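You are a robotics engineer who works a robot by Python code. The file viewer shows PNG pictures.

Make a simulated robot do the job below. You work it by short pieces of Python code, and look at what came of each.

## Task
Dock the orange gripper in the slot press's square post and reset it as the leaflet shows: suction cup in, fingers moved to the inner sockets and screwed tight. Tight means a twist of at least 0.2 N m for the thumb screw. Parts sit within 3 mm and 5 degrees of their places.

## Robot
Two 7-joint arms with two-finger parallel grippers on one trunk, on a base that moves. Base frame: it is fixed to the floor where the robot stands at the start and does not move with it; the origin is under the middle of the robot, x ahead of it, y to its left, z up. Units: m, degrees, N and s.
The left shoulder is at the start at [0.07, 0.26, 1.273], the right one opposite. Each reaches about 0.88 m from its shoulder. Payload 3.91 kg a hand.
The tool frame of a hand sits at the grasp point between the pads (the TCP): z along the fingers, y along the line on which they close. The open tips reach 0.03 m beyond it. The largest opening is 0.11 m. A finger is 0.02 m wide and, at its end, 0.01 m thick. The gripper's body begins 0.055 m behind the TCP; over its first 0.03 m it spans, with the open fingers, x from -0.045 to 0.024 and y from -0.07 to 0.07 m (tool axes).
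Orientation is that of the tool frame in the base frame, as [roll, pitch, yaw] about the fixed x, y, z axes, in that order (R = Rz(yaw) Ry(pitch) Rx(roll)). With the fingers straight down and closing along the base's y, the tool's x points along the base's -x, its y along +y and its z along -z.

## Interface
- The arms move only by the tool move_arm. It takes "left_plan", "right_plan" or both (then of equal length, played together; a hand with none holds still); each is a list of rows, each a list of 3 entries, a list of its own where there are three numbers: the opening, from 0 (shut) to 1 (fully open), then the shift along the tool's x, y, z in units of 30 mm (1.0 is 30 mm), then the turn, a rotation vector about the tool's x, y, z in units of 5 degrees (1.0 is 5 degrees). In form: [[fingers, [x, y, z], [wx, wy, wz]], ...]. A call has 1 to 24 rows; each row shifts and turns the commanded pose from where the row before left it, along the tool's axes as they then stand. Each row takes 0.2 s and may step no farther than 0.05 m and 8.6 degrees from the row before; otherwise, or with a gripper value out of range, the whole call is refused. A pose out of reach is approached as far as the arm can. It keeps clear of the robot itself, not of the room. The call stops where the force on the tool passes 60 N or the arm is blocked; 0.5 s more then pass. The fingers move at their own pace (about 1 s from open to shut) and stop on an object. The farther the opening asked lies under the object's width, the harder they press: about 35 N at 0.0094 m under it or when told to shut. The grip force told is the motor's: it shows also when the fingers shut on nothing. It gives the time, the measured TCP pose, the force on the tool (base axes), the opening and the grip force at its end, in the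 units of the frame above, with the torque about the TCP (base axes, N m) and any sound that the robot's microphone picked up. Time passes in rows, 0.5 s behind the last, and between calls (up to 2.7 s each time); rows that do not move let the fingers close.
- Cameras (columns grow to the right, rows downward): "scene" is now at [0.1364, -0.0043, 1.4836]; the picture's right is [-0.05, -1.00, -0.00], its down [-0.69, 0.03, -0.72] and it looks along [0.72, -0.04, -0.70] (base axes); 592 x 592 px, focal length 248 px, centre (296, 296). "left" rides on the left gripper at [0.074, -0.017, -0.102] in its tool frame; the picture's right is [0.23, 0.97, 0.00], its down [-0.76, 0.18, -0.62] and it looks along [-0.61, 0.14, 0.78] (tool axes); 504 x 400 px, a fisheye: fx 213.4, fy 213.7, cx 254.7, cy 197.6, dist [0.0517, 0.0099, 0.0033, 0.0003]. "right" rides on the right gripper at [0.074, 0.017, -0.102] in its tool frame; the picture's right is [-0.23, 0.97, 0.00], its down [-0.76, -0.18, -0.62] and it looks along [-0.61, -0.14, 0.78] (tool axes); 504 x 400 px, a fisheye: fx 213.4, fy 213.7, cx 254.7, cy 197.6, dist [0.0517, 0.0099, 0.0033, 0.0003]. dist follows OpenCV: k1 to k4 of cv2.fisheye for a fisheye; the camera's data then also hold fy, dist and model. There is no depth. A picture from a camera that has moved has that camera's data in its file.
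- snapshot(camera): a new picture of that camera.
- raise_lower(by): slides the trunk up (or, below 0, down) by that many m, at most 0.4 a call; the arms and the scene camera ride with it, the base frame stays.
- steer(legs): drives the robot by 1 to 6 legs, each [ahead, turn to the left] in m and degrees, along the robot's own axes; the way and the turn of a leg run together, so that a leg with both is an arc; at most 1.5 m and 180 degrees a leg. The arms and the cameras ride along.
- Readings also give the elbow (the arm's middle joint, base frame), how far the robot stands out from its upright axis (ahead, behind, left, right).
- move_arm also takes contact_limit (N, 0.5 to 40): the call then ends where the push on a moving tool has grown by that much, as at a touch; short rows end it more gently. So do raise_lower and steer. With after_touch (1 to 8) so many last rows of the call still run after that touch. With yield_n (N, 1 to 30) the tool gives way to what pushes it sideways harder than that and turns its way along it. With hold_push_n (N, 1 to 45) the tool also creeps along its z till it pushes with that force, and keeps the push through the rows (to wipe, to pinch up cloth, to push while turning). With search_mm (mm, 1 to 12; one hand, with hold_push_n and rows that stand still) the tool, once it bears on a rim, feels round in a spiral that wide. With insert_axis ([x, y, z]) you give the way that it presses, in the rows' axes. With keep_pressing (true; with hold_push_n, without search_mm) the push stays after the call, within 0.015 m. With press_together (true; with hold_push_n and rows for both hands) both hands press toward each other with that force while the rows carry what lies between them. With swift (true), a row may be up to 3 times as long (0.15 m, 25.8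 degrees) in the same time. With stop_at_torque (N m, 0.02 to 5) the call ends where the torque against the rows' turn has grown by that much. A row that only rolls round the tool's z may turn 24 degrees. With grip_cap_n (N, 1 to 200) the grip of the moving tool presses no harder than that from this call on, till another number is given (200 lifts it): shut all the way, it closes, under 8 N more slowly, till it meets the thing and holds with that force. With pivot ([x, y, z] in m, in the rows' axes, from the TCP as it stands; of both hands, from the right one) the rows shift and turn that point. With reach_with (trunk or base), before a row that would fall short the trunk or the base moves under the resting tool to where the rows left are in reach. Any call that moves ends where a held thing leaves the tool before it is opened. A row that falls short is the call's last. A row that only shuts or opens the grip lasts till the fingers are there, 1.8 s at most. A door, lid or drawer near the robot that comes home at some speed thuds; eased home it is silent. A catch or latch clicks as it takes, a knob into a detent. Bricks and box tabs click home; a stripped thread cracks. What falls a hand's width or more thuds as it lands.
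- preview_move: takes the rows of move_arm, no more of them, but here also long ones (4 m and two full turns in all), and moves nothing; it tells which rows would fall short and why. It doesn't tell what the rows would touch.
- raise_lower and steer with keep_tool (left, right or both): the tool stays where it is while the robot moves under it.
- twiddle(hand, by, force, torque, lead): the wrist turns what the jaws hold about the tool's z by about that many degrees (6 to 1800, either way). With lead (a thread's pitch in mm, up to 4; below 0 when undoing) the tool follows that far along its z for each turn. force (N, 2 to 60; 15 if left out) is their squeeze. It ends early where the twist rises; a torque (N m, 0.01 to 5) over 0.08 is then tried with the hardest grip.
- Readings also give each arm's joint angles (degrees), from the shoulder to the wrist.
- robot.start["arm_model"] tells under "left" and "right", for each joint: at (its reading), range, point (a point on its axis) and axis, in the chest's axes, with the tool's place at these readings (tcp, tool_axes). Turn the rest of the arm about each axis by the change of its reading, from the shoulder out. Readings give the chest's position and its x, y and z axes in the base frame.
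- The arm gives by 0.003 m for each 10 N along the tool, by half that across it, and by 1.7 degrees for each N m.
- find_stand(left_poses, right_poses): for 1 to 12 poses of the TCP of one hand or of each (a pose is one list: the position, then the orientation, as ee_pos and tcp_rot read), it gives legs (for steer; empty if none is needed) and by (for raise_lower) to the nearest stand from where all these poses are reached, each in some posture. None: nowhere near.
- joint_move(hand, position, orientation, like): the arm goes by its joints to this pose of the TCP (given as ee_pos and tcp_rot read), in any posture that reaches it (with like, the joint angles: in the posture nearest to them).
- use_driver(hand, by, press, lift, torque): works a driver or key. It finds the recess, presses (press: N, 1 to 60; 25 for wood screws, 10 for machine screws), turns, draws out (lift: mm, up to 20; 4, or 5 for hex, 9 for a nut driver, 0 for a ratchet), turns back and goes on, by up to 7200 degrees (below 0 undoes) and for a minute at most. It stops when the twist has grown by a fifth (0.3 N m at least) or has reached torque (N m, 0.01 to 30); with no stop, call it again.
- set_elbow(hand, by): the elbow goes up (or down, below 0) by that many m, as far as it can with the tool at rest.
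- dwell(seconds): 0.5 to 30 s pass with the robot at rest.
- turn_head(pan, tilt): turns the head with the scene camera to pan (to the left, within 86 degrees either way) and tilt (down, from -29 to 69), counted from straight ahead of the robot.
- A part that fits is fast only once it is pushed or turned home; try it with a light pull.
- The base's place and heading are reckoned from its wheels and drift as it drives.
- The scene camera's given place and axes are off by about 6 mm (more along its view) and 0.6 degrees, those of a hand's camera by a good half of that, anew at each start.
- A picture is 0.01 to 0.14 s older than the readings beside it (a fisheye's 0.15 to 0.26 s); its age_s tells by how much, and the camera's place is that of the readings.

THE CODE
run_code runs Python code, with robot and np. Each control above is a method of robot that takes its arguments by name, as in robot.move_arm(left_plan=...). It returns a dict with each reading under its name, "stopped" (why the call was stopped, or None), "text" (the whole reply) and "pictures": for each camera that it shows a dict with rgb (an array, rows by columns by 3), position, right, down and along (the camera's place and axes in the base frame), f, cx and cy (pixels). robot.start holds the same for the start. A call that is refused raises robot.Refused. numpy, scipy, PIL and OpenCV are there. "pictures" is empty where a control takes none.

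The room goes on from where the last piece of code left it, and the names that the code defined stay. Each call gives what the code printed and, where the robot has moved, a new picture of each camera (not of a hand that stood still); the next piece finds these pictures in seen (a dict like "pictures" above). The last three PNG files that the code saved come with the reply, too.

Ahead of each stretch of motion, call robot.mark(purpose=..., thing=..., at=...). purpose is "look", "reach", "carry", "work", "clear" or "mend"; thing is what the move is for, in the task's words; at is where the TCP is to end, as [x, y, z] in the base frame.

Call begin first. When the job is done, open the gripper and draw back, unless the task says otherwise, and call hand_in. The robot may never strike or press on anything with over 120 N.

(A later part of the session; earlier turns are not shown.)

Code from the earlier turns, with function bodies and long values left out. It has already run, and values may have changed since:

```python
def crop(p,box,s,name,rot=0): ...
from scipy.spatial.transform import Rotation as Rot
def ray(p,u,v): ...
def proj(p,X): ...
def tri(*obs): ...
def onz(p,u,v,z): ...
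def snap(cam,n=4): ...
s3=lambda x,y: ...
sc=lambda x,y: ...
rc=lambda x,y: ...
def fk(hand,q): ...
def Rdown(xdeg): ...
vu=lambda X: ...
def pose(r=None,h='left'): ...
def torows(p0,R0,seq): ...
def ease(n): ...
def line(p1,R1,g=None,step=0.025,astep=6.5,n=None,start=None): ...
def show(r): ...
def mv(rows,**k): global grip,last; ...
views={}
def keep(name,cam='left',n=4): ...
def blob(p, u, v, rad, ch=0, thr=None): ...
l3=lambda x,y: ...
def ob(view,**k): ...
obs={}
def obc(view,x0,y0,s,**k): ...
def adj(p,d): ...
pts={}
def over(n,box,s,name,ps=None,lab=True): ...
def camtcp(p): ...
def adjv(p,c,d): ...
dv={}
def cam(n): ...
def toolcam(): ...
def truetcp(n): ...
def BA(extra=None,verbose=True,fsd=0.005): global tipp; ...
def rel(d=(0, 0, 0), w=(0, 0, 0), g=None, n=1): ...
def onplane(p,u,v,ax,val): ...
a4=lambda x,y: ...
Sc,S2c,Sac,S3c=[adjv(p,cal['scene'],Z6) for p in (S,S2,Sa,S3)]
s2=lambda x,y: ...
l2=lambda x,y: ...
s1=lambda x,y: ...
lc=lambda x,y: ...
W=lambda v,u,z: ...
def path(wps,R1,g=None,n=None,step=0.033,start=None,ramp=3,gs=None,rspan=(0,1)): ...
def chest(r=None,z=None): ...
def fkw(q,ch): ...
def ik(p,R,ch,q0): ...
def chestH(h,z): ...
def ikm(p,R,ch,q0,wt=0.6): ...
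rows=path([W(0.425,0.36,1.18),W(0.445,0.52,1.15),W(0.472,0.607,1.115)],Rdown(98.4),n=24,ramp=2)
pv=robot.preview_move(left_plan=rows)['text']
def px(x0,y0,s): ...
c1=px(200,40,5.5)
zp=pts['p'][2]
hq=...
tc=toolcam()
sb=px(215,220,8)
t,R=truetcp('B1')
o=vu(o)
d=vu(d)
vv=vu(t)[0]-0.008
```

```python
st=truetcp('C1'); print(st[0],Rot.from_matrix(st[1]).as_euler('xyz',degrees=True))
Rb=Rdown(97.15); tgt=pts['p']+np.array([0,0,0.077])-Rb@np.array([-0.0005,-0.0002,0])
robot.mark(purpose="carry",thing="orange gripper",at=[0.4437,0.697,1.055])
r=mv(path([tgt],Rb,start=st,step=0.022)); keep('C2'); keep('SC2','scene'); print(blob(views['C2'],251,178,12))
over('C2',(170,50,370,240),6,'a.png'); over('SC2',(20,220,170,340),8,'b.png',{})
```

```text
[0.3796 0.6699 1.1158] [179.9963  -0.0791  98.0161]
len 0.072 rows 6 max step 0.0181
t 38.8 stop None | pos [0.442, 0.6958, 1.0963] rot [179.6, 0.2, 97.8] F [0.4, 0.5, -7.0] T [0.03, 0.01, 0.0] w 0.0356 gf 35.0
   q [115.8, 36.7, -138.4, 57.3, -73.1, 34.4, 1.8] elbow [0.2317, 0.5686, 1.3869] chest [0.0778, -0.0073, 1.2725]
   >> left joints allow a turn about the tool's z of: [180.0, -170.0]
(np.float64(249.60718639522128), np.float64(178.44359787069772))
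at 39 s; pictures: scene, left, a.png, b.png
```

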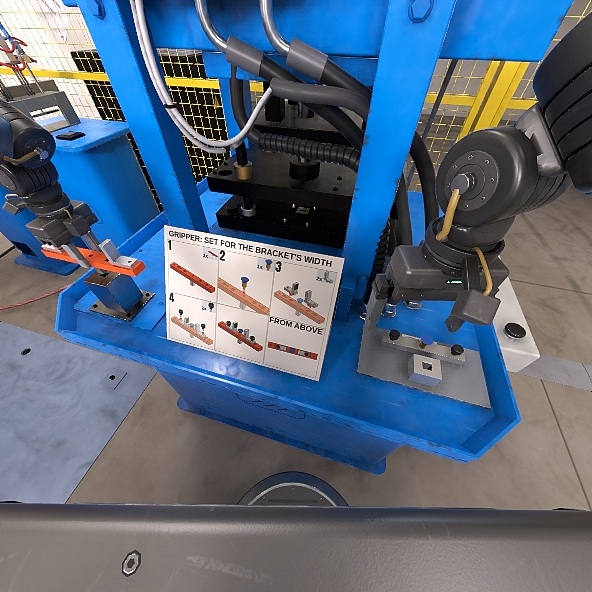

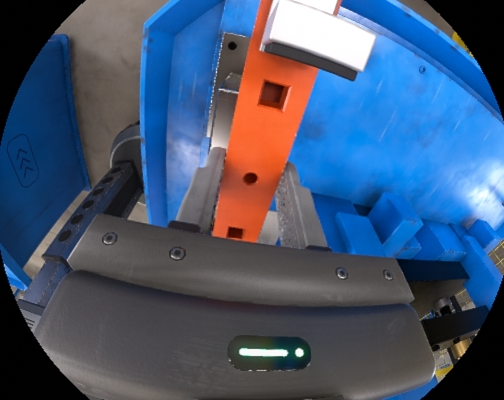

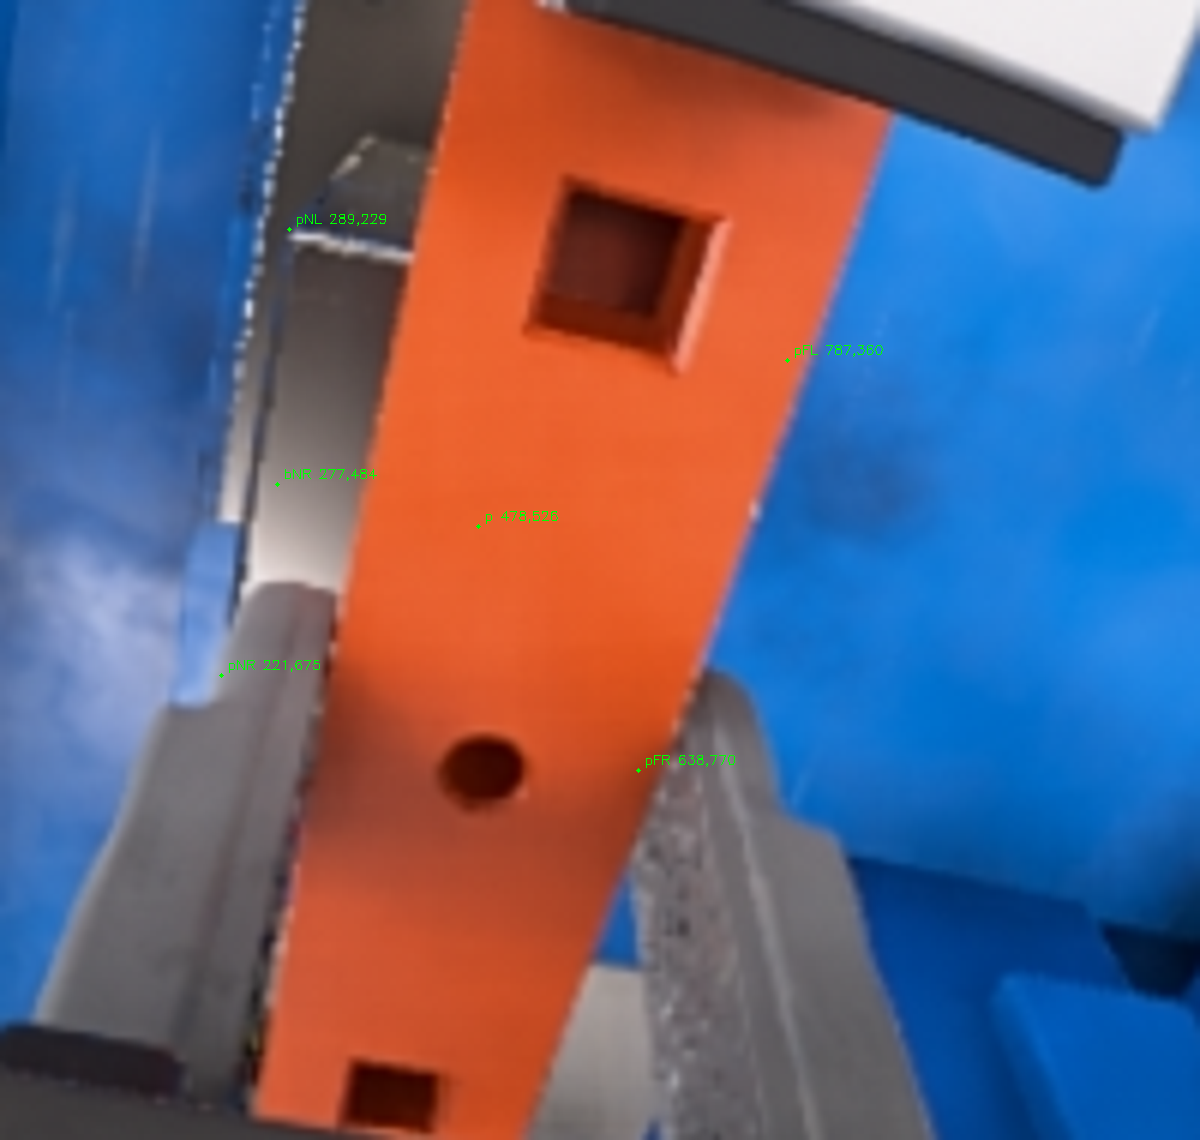

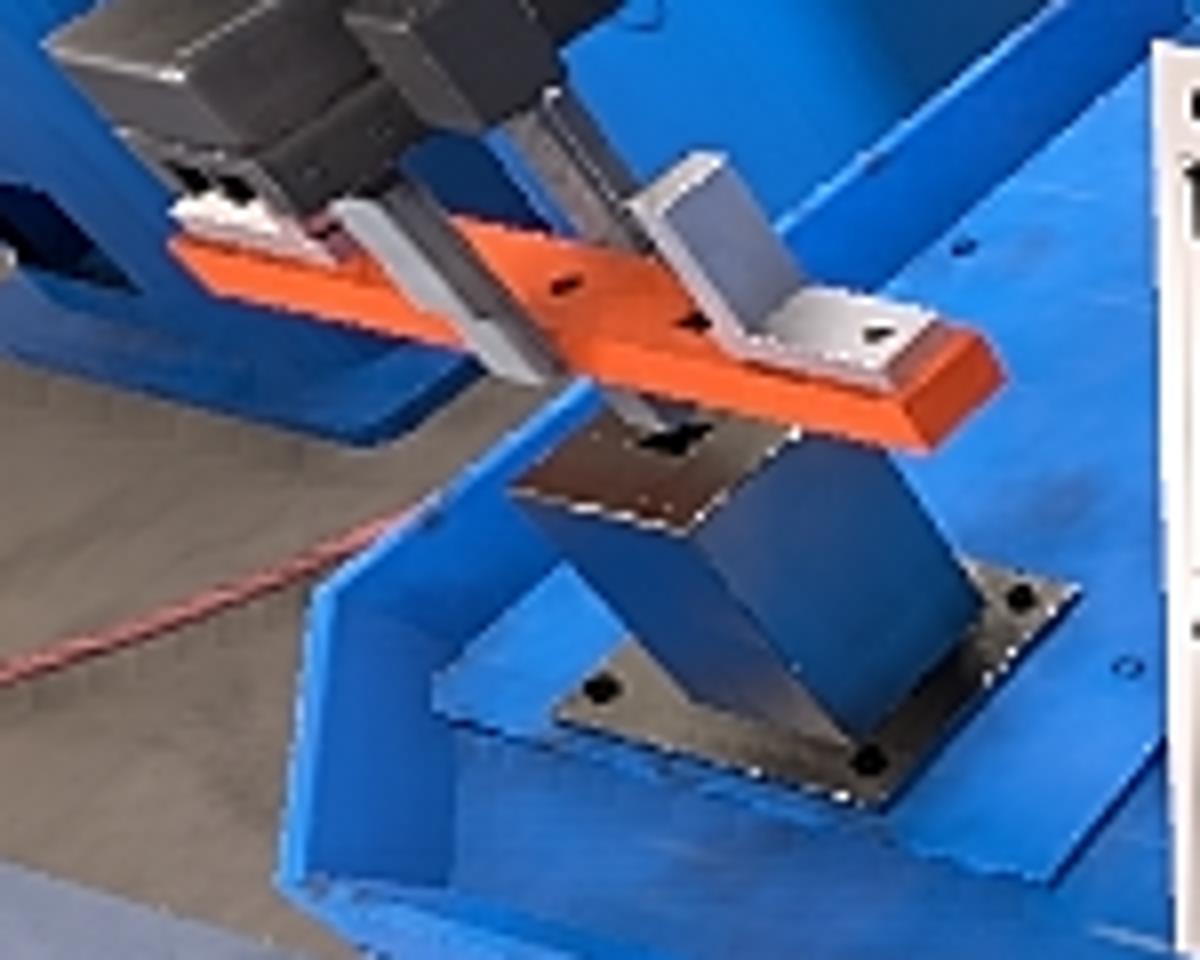

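```python
obc('C2',170,50,6,pNL=(289,231))
ob('C2',bNL=blob(views['C2'],231.5,45,7,ch=1),sc1=blob(views['C2'],422,69.5,6,ch=2)); ob('C1',sc1=blob(views['C1'],446,78,6,ch=2))
obc('SB3',20,200,8,sc1=(880,258)); obc('SB4',30,240,8,sc1=(888,88))
def ex(X):
    return np.r_[(X['pNL']+X['pFR']-2*X['p'])/0.0002,(X['pNR']+X['pFL']-2*X['p'])/0.0002,[(X[k][2]-X['p'][2])/0.0001 for k in('pNL','pNR')],(np.linalg.norm(X['pNL']-X['pFL'])-np.linalg.norm(X['pFR']-X['pFL']))/0.0002]
BA(ex,verbose=['p','pNL','pNR','pFR','pFL','bNL','bNR','sc1'])
t,R=truetcp('C2'); print(t,Rot.from_matrix(R).as_euler('xyz',degrees=True),dv['C2']*1000)
print('hole in tool',R.T@(pts['p']-t))
c2=px(170,50,6)
e=[R.T@(onz(cam('C2'),*c2(*q),pts['p'][2])-t) for q in [(291,240),(270,400),(243,590),(412,254)]]; print(e, np.degrees(np.arctan2(e[0][1]-e[2][1],e[0][0]-e[2][0])))
tc=toolcam();e=[onplane(tc,*c2(*q),2,0.0148) for q in [(481,772),(468,10),(252,1110),(892,120),(526,1135)]]; print(e,np.degrees(np.arctan2(e[1][1]-e[2][1],e[1][0]-e[2][0])),np.degrees(np.arctan2(e[3][1]-e[4][1],e[3][0]-e[4][0])))
d=pts['pFL']-pts['pFR'];print(np.degrees(np.arctan2(d[1],d[0])));d=pts['pFL']-pts['pNL'];print(np.degrees(np.arctan2(d[1],d[0])))
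```

```text
cost 146.68296464020202 159 tip [-0.2507  0.6468 -0.8881]
left [ 2.8 -1.6  3.8 -5.8  2.9  2.6  1.3] [0.4 1.1 1.7 2.5 2.3 2.2 3.2]
scene [  5.5   1.9  -5.5  -1.3   1.  -11.4   4.5] [2.2 2.3 4.6 3.3 3.4 2.2 7.5]
  res A1 rkRn [-0.2 -1.4]
  res A1 bkRn [-0.1  0.9]
bNL [0.3954 0.7612 0.9108] [0.8 1.1 2.3]
bNR [0.4102 0.647  0.9093] [0.8 2.4 2.8]
p [0.4443 0.6973 1.0187] [0.7 0.8 2.1]
pFL [0.4752 0.7369 1.0187] [0.8 0.9 2.1]
pFR [0.4836 0.6666 1.0188] [0.7 0.8 2.1]
pNL [0.405  0.728  1.0187] [0.7 0.8 2.1]
pNR [0.4136 0.6576 1.0187] [0.7 0.8 2.1]
sc1 [0.6526 0.8575 0.9   ] [2.1 2.1 3. ]
[0.4454 0.6962 1.0977] [179.7143   0.1119  97.7648] [-0.1441 -0.4722  0.2661  0.1763  0.4812  2.6537]
hole in tool [ 0.0014 -0.0013  0.079 ]
[array([ 0.0361, -0.0358,  0.0788]), array([ 0.013 , -0.0351,  0.0788]), array([-0.0177, -0.0351,  0.0789]), array([ 0.0373, -0.0195,  0.0789])] -0.722517951532159
[array([-0.0005, -0.0006,  0.0148]), array([ 0.0714, -0.0176,  0.0148]), array([-0.0601, -0.0191,  0.0148]), array([0.072 , 0.0183, 0.0148]), array([-0.0564,  0.0178,  0.0148])] 0.6460715631185172 0.24560158269021945
96.83027566785307
7.198984331697441
at 39 s; pictures: none, as the robot has not moved
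```

```python
st=truetcp('C2'); Rb=Rdown(97.35); off=Rb@np.array([-0.0005,-0.0006,0])
seq=[(pts['p']-off+np.array([0,0,z]),Rb,0.0) for z in (0.075,0.071,0.067,0.063,0.059,0.055,0.051)]
r=mv(torows(*st,seq),contact_limit=5); keep('C3'); keep('SC3','scene'); print(blob(views['C3'],251,178,12))
over('C3',(170,50,370,240),6,'a.png'); over('SC3',(20,220,170,340),8,'b.png',{})
```

```text
t 40.6 stop None | pos [0.4415, 0.6982, 1.0685] rot [-179.8, 0.4, 97.2] F [-0.7, -1.1, -7.0] T [-0.06, 0.0, 0.0] w 0.0356 gf 35.0
   q [112.6, 37.3, -137.7, 57.1, -71.0, 33.2, 2.1] elbow [0.2332, 0.5711, 1.3689] chest [0.0778, -0.0071, 1.2725]
   >> left joints allow a turn about the tool's z of: [180.0, -180.0]
(np.float64(249.71164449545986), np.float64(178.55908336237113))
at 41 s; pictures: scene, left, a.png, b.png
```

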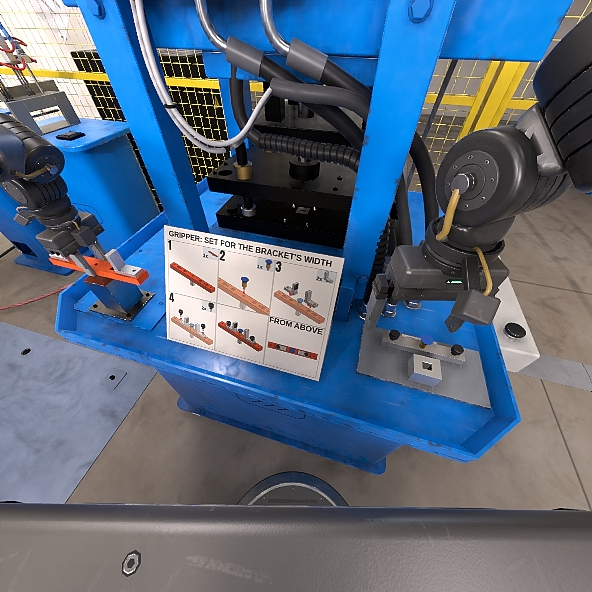

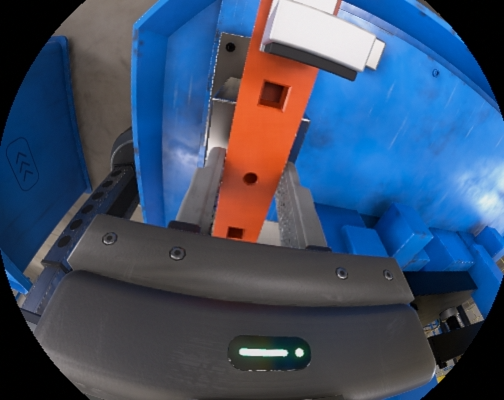

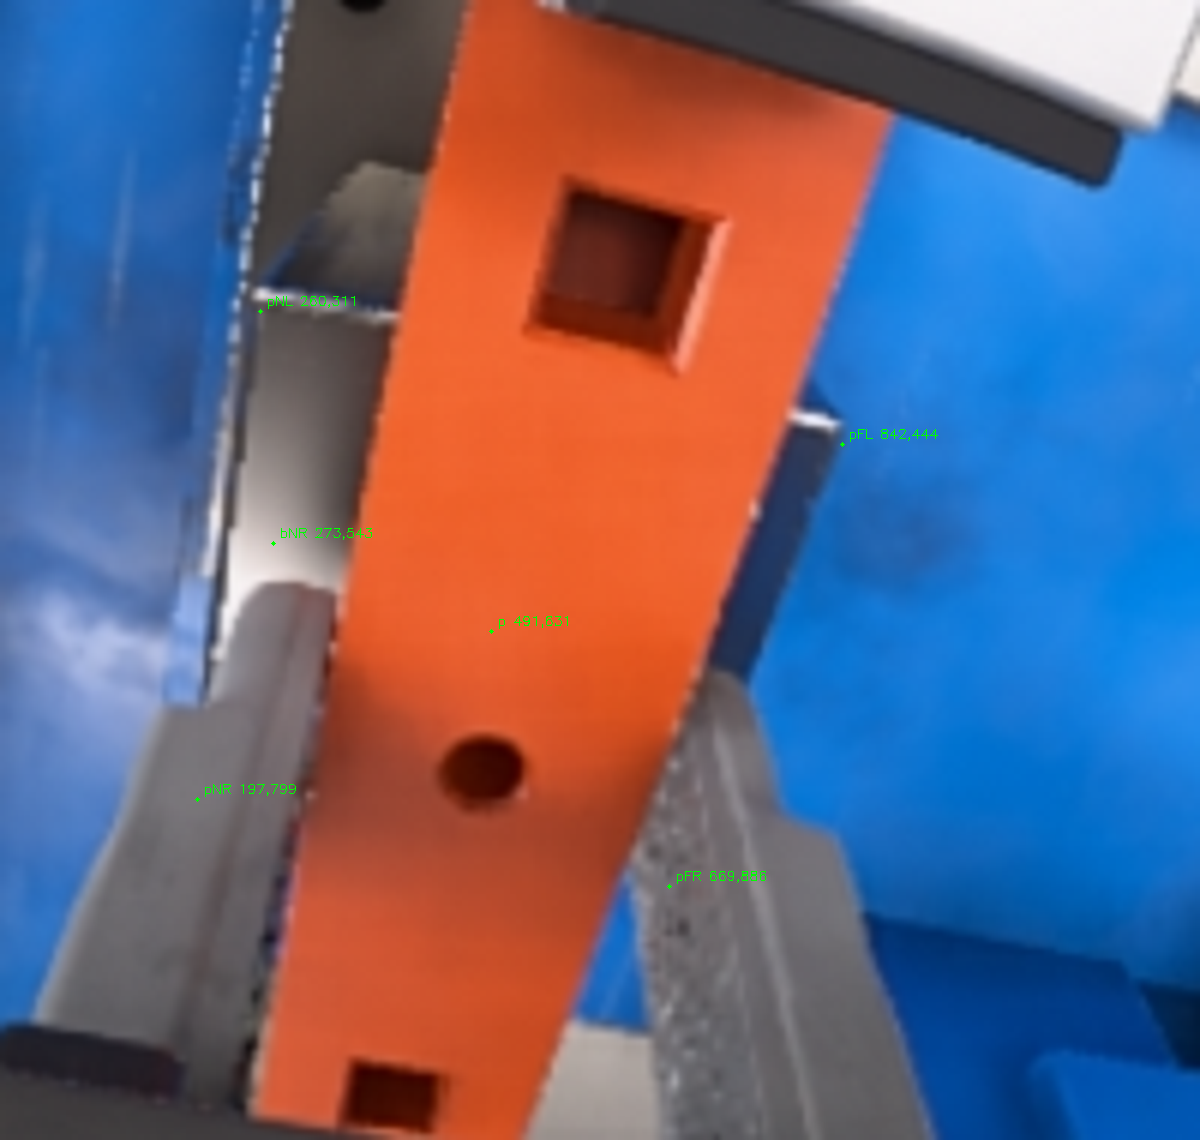

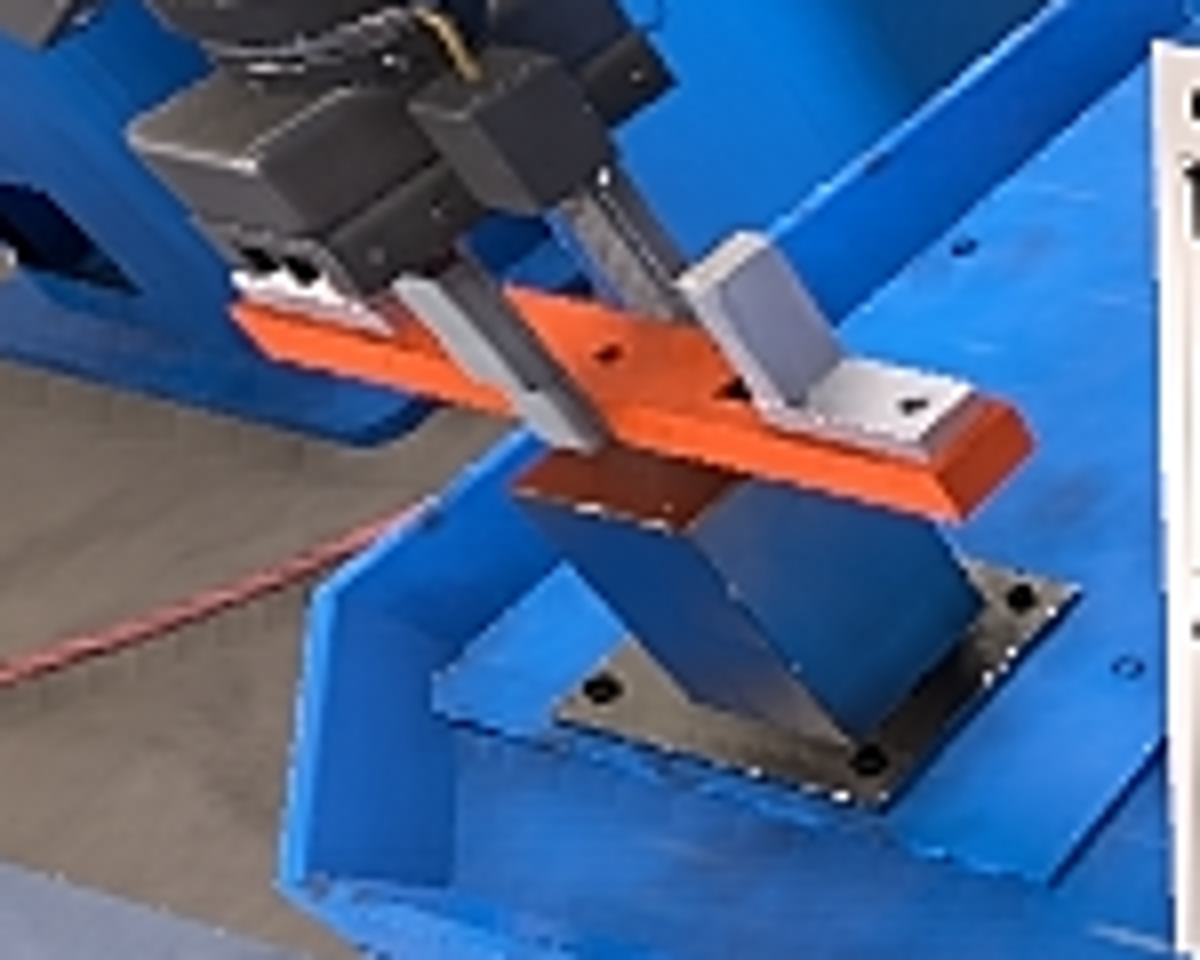

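```python
robot.mark(purpose="work",thing="orange gripper",at=[0.4437,0.697,1.053])
r=mv(rel((-0.0004,0,0.004),(0,0.2,0))+rel((0,0,0.021),n=7),contact_limit=22); keep('C4'); keep('SC4','scene'); print(blob(views['C4'],251,178,12))
over('C4',(170,50,370,240),6,'a.png'); over('SC4',(20,220,170,340),8,'b.png',{})
```

```text
t 42.5 stop None | pos [0.4416, 0.698, 1.0524] rot [-180.0, -0.2, 97.2] F [-0.4, 4.4, 12.7] T [-0.14, 0.07, -0.05] w 0.036 gf 34.6
   q [110.7, 37.7, -136.8, 57.3, -69.5, 31.5, 2.9] elbow [0.2338, 0.5711, 1.3608] chest [0.0772, -0.0093, 1.2738]
   >> left joints allow a turn about the tool's z of: [180.0, -180.0]
(np.float64(249.7668506109578), np.float64(178.5333070555774))
at 43 s; pictures: scene, left, a.png, b.png
```

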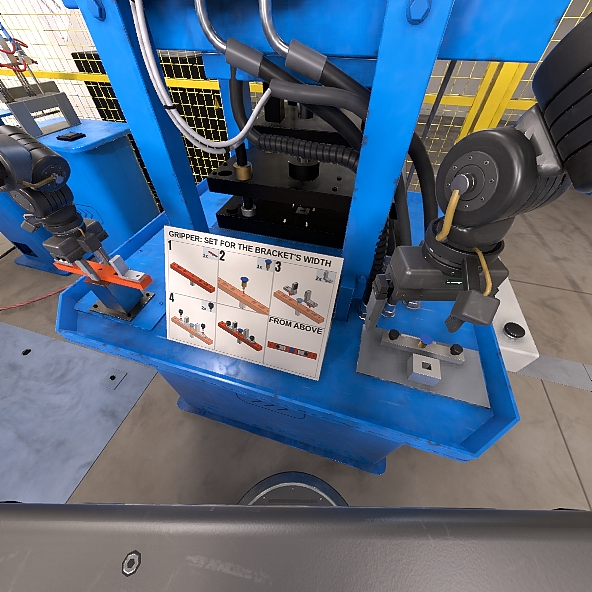

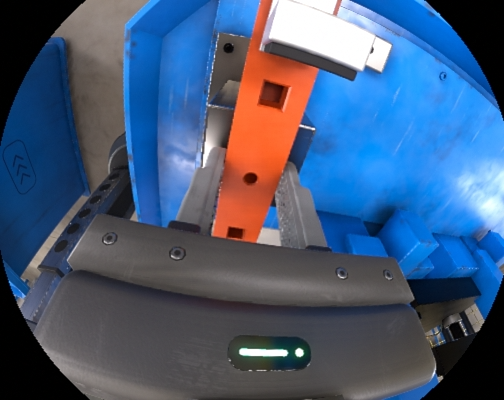

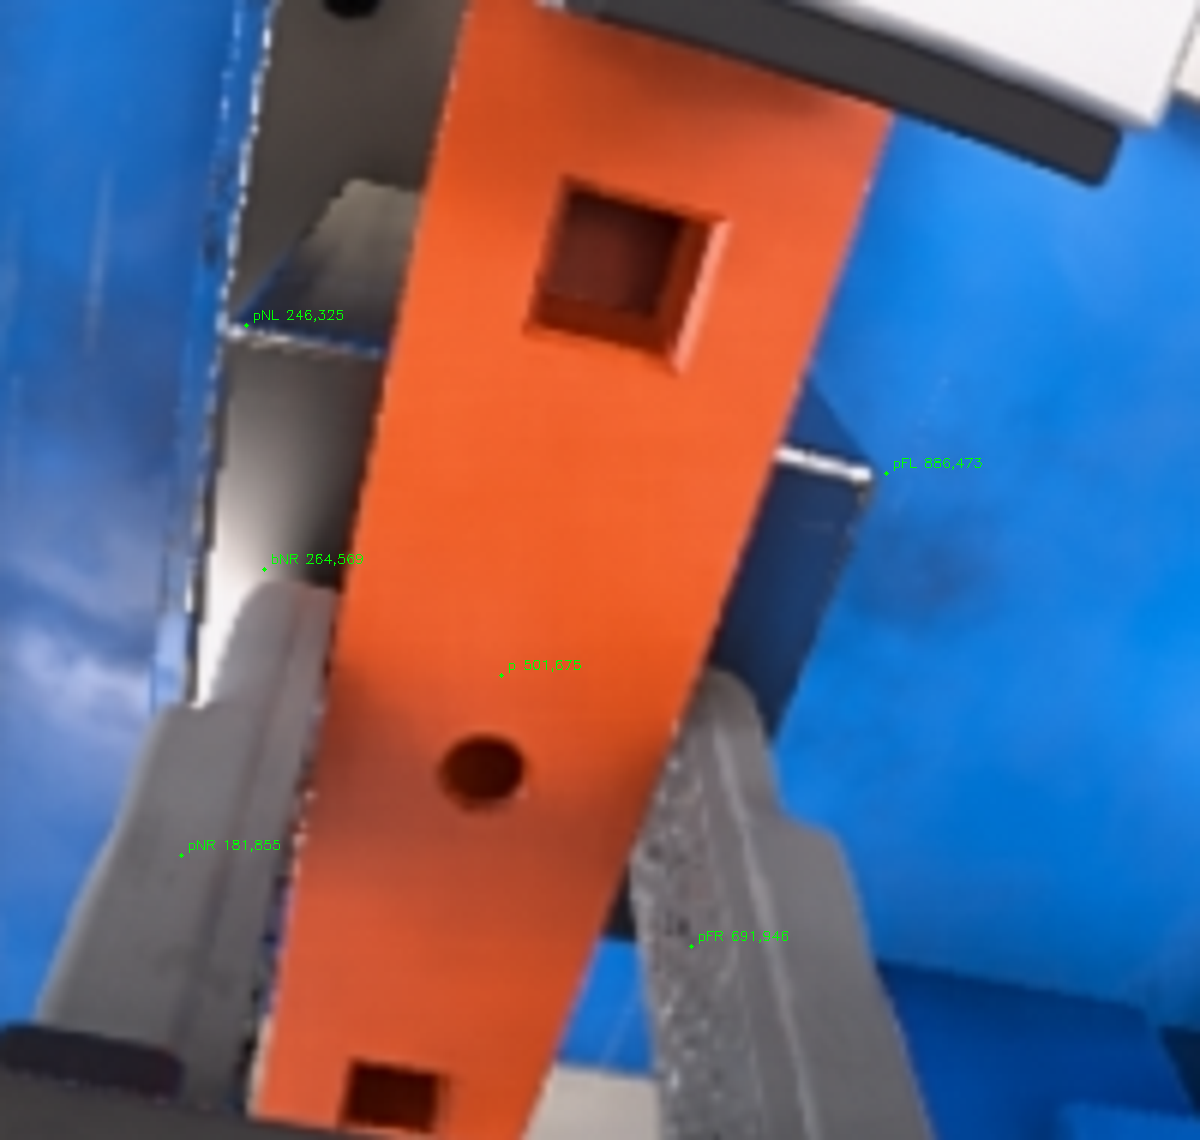

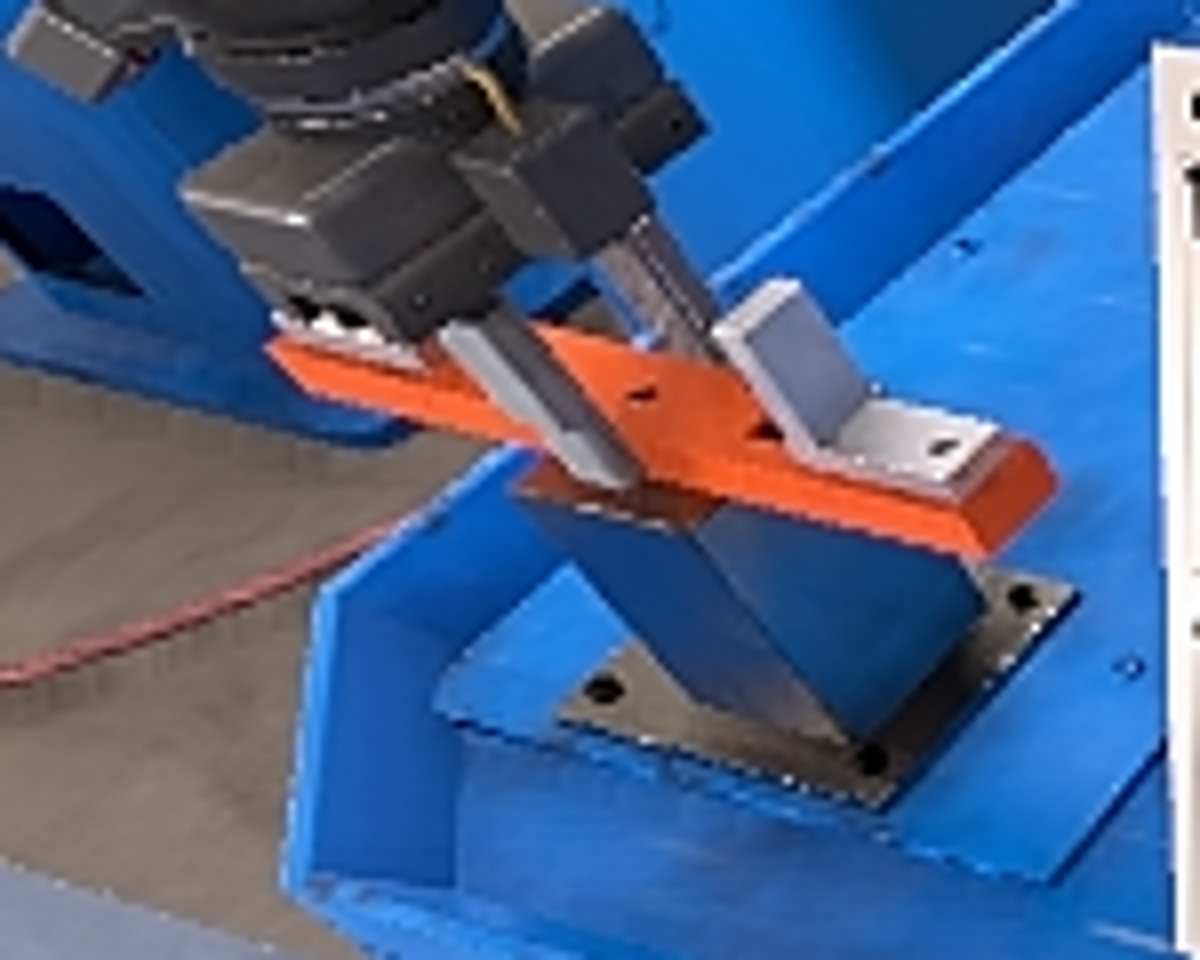

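```python
r=mv(rel((0,0,-0.012),n=3)+rel(n=2)); keep('C5'); print(blob(views['C5'],251,178,12))
for n in('C4','C5'): print(blob(views[n],228,48,8,ch=1),blob(views[n],443,76,6,ch=2))
over('C5',(170,50,370,240),6,'a.png',{})
```

```text
t 43.9 stop None | pos [0.4406, 0.6979, 1.056] rot [-179.8, 0.1, 97.2] F [1.4, -0.7, -6.8] T [-0.01, -0.02, 0.02] w 0.0358 gf 34.8
   q [111.2, 37.8, -136.7, 57.8, -70.2, 31.4, 3.0] elbow [0.2329, 0.57, 1.3657] chest [0.0785, -0.0075, 1.2723]
   >> left joints allow a turn about the tool's z of: [180.0, -170.0]
(np.float64(249.72312161891404), np.float64(178.4720697255059))
(np.float64(228.08992362650898), np.float64(47.80623306233063)) (np.float64(442.4762143614414), np.float64(75.56230549127346))
(np.float64(228.54220883276713), np.float64(47.8253317095058)) (np.float64(442.06282208588954), np.float64(75.42233128834356))
at 44 s; pictures: scene, a.png
```

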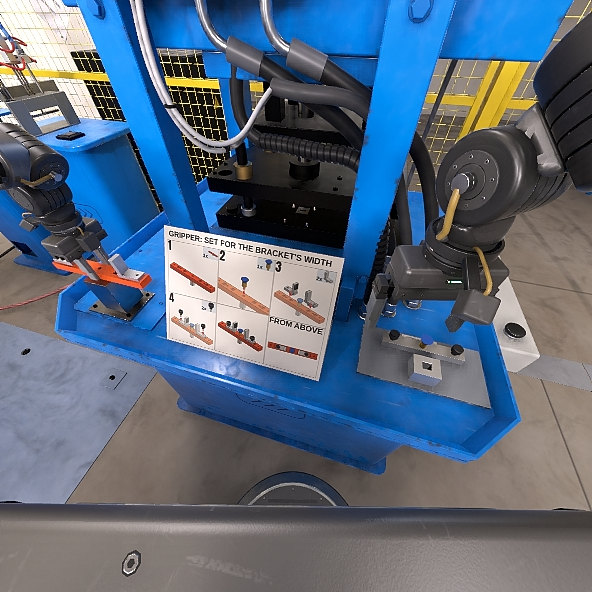

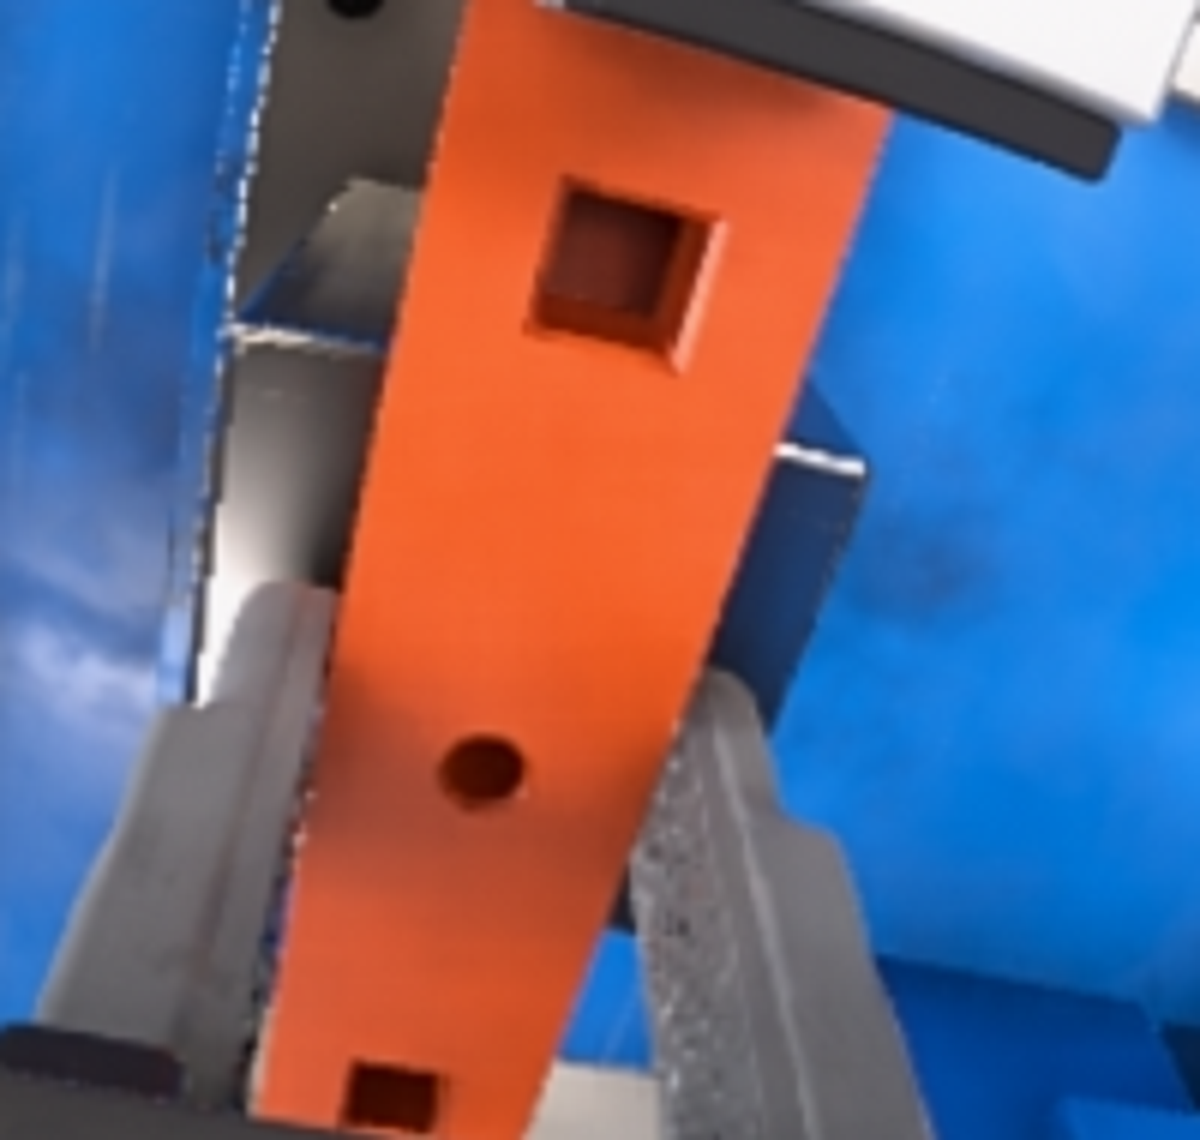

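```python
obc('C3',170,50,6,pNL=(251,291),pFL=(842,424)); obc('C4',170,50,6,pNL=(229,328),pFL=(876,472)); obc('C5',170,50,6,pNL=(234,325),pFL=(869,465))
for n,a,b in (('C3',(230,47),(436,73)),('C4',(228,48),(443,76)),('C5',(228,48),(443,76))):
    ob(n,bNL=blob(views[n],*a,8,ch=1),sc1=blob(views[n],*b,6,ch=2))
BA(ex,verbose=['p','pNL','pFL'])
for n in('C2','C3','C4','C5'):
    t,R=truetcp(n); print(n,R.T@(pts['p']-t),t,Rot.from_matrix(R).as_euler('xyz',degrees=True))
t,R=truetcp('A3'); print([R.T@(pts[k]-t) for k in('c','bkLn','bkRn')])
tc=toolcam()
for z in (0.013,0.014,0.015):
    e=[onplane(tc,*c2(*q),2,z) for q in [(468,10),(252,1110),(892,120),(526,1135)]]; print(z,e[2][1]-e[0][1],e[3][1]-e[1][1])
over('SB4',(375,320,480,400),11,'a.png',{}); over('RB3',(130,125,250,215),10,'b.png',{}); crop(np.clip(views['C1']['rgb'].astype(float)*3,0,255).astype(np.uint8),(300,110,350,155),20,'c.png')
```

```text
cost 164.58009746704624 183 tip [-0.2748  0.6301 -0.8837]
left [ 2.7 -1.6  4.  -5.5  3.5  1.5  0.5] [0.4 1.1 1.7 2.3 2.2 2.1 3. ]
scene [  6.2   1.9  -5.3  -1.2  -0.6 -12.6   3.9] [2.2 2.3 4.5 3.1 3.2 2.  7.3]
  res A1 rkRn [-0.2 -1.4]
  res A1 bkRn [-0.1  0.9]
p [0.4435 0.6979 1.0187] [0.5 0.6 1.9]
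pFL [0.4744 0.7379 1.0186] [0.5 0.7 1.9]
pNL [0.4039 0.7285 1.0186] [0.5 0.6 1.9]
C2 [ 0.0015 -0.0012  0.0789] [0.4445 0.6966 1.0976] [179.7409   0.1094  97.7453]
C3 [-0.0003 -0.0005  0.0513] [0.444  0.6986 1.0699] [-179.8485    0.3703   97.2582]
C4 [-0.0003 -0.      0.0348] [0.4435 0.6981 1.0535] [-179.9826   -0.205    97.155 ]
C5 [-0.0007 -0.0001  0.0375] [0.4436 0.6986 1.0562] [-179.7739   -0.0482   97.1206]
[array([-0.0008,  0.0004,  0.0185]), array([-0.0306,  0.0251,  0.0381]), array([0.0286, 0.0251, 0.0378])]
0.013 0.03536423303360148 0.03627776992687633
0.014 0.03568355741584872 0.03660534316903319
0.015 0.036002881798095965 0.03693291641119005
at 44 s; pictures: a.png, b.png, c.png
```

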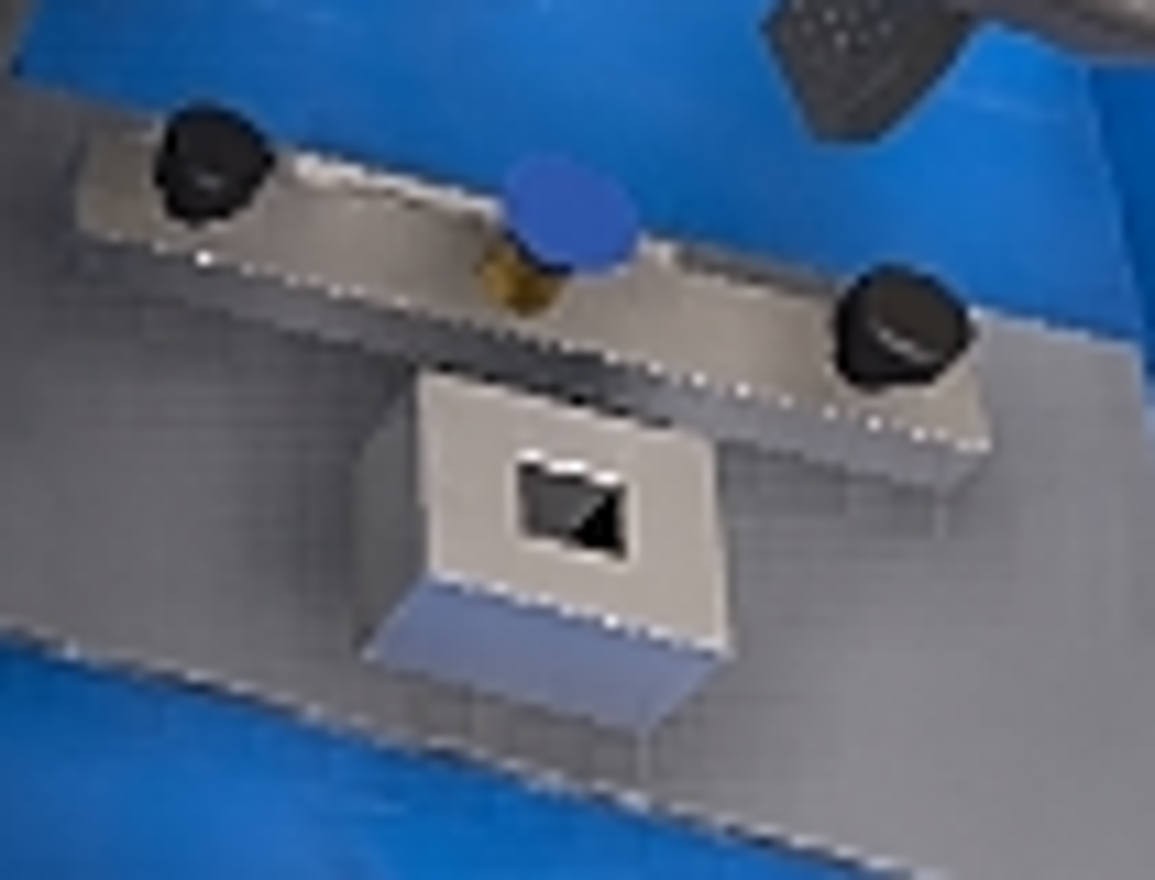

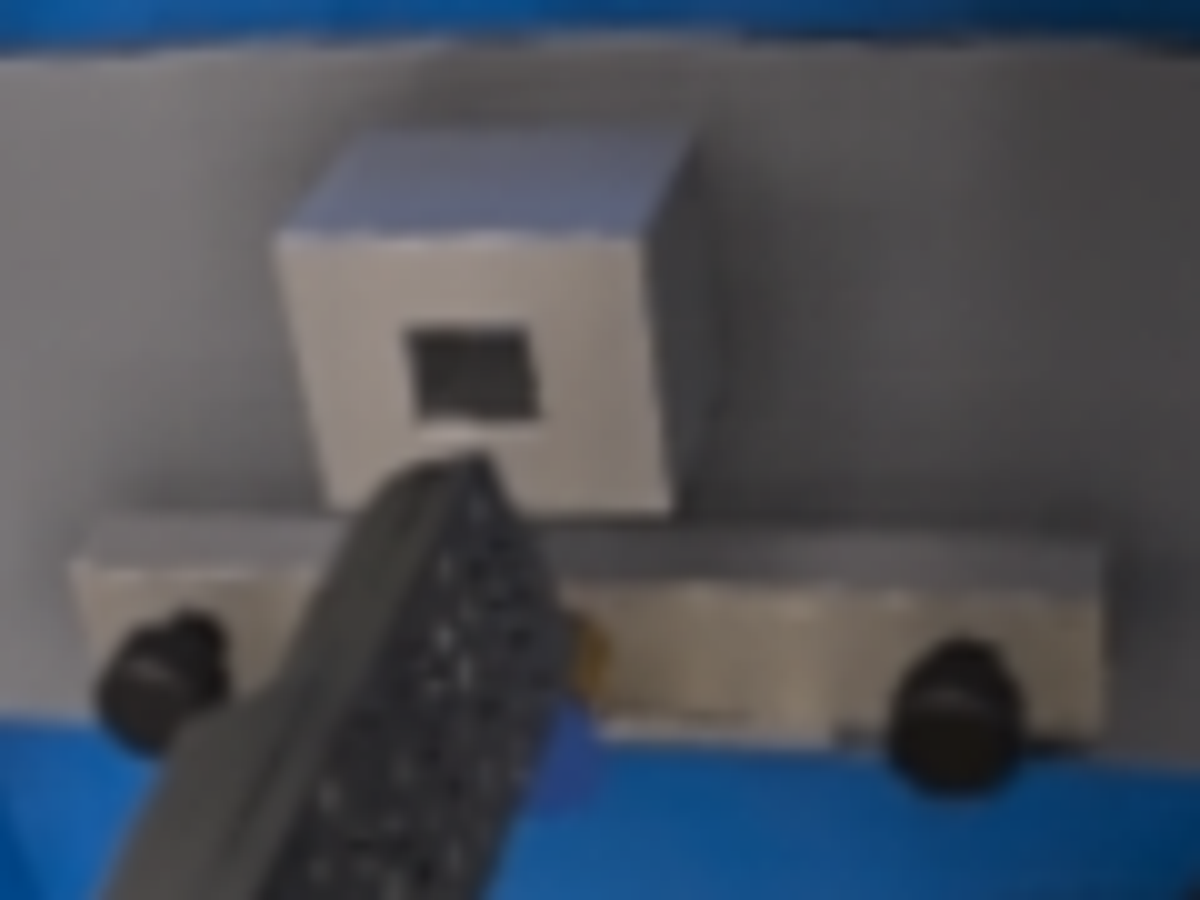

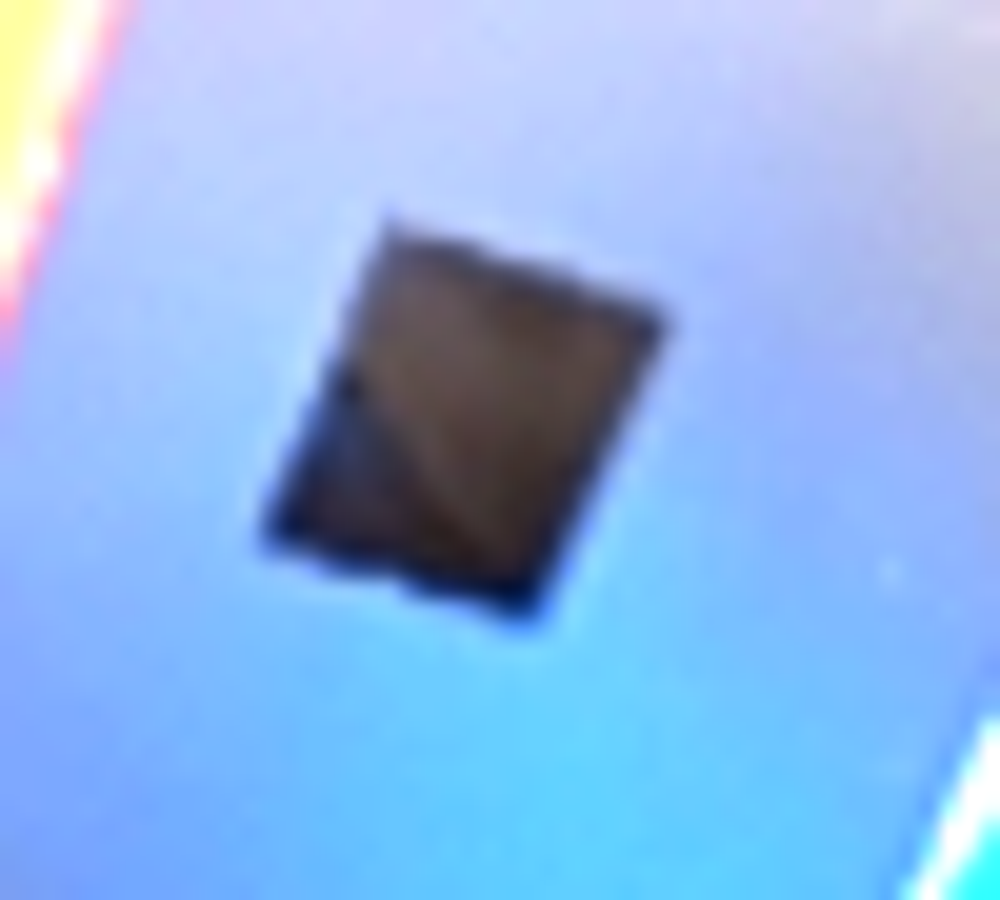

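```python
r=mv(rel((0,0,-0.030),n=4))
r=mv(rel((0,0,0.027),n=6),contact_limit=5)
if r['stopped'] is None:
    r=mv(rel((0,0,0.021),n=5)+rel(n=2),contact_limit=36); keep('C6'); print(blob(views['C6'],251,178,12))
    for n in('C4','C6'): print(blob(views[n],228,48,8,ch=1),blob(views[n],443,76,6,ch=2))
    over('C6',(170,50,370,240),6,'a.png',{})
```

```text
t 45.1 stop None | pos [0.4423, 0.6981, 1.0854] rot [-179.8, 0.1, 97.3] F [0.3, -0.7, -8.0] T [0.01, -0.03, -0.01] w 0.0358 gf 34.7
   q [114.1, 36.7, -137.7, 56.3, -73.2, 33.7, 0.8] elbow [0.2341, 0.5677, 1.3787] chest [0.0773, -0.0076, 1.273]
   >> left joints allow a turn about the tool's z of: [180.0, -170.0]
t 46.7 stop None | pos [0.4422, 0.6981, 1.0592] rot [-179.7, 0.1, 97.2] F [1.3, 0.4, -7.1] T [0.0, -0.06, 0.01] w 0.0358 gf 34.5
   q [111.3, 37.7, -136.2, 57.4, -70.9, 31.3, 2.4] elbow [0.2307, 0.5732, 1.3668] chest [0.0774, -0.0071, 1.2729]
   >> left joints allow a turn about the tool's z of: [180.0, -180.0]
t 48.3 stop None | pos [0.4412, 0.6977, 1.0536] rot [179.9, -0.5, 97.2] F [0.7, 4.9, 22.4] T [-0.01, 0.1, -0.07] w 0.0358 gf 35.1
   q [110.2, 37.8, -135.8, 56.9, -70.2, 30.7, 2.4] elbow [0.2359, 0.5745, 1.3625] chest [0.0754, -0.0109, 1.2723]
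   >> left joints allow a turn about the tool's z of: [180.0, -180.0]
(np.float64(249.97755315947325), np.float64(178.39886468592067))
(np.float64(228.08992362650898), np.float64(47.80623306233063)) (np.float64(442.4762143614414), np.float64(75.56230549127346))
(np.float64(227.71267252195733), np.float64(48.447929736511924)) (np.float64(441.51002331999746), np.float64(75.93083160394515))
at 48 s; pictures: scene, right, a.png
```

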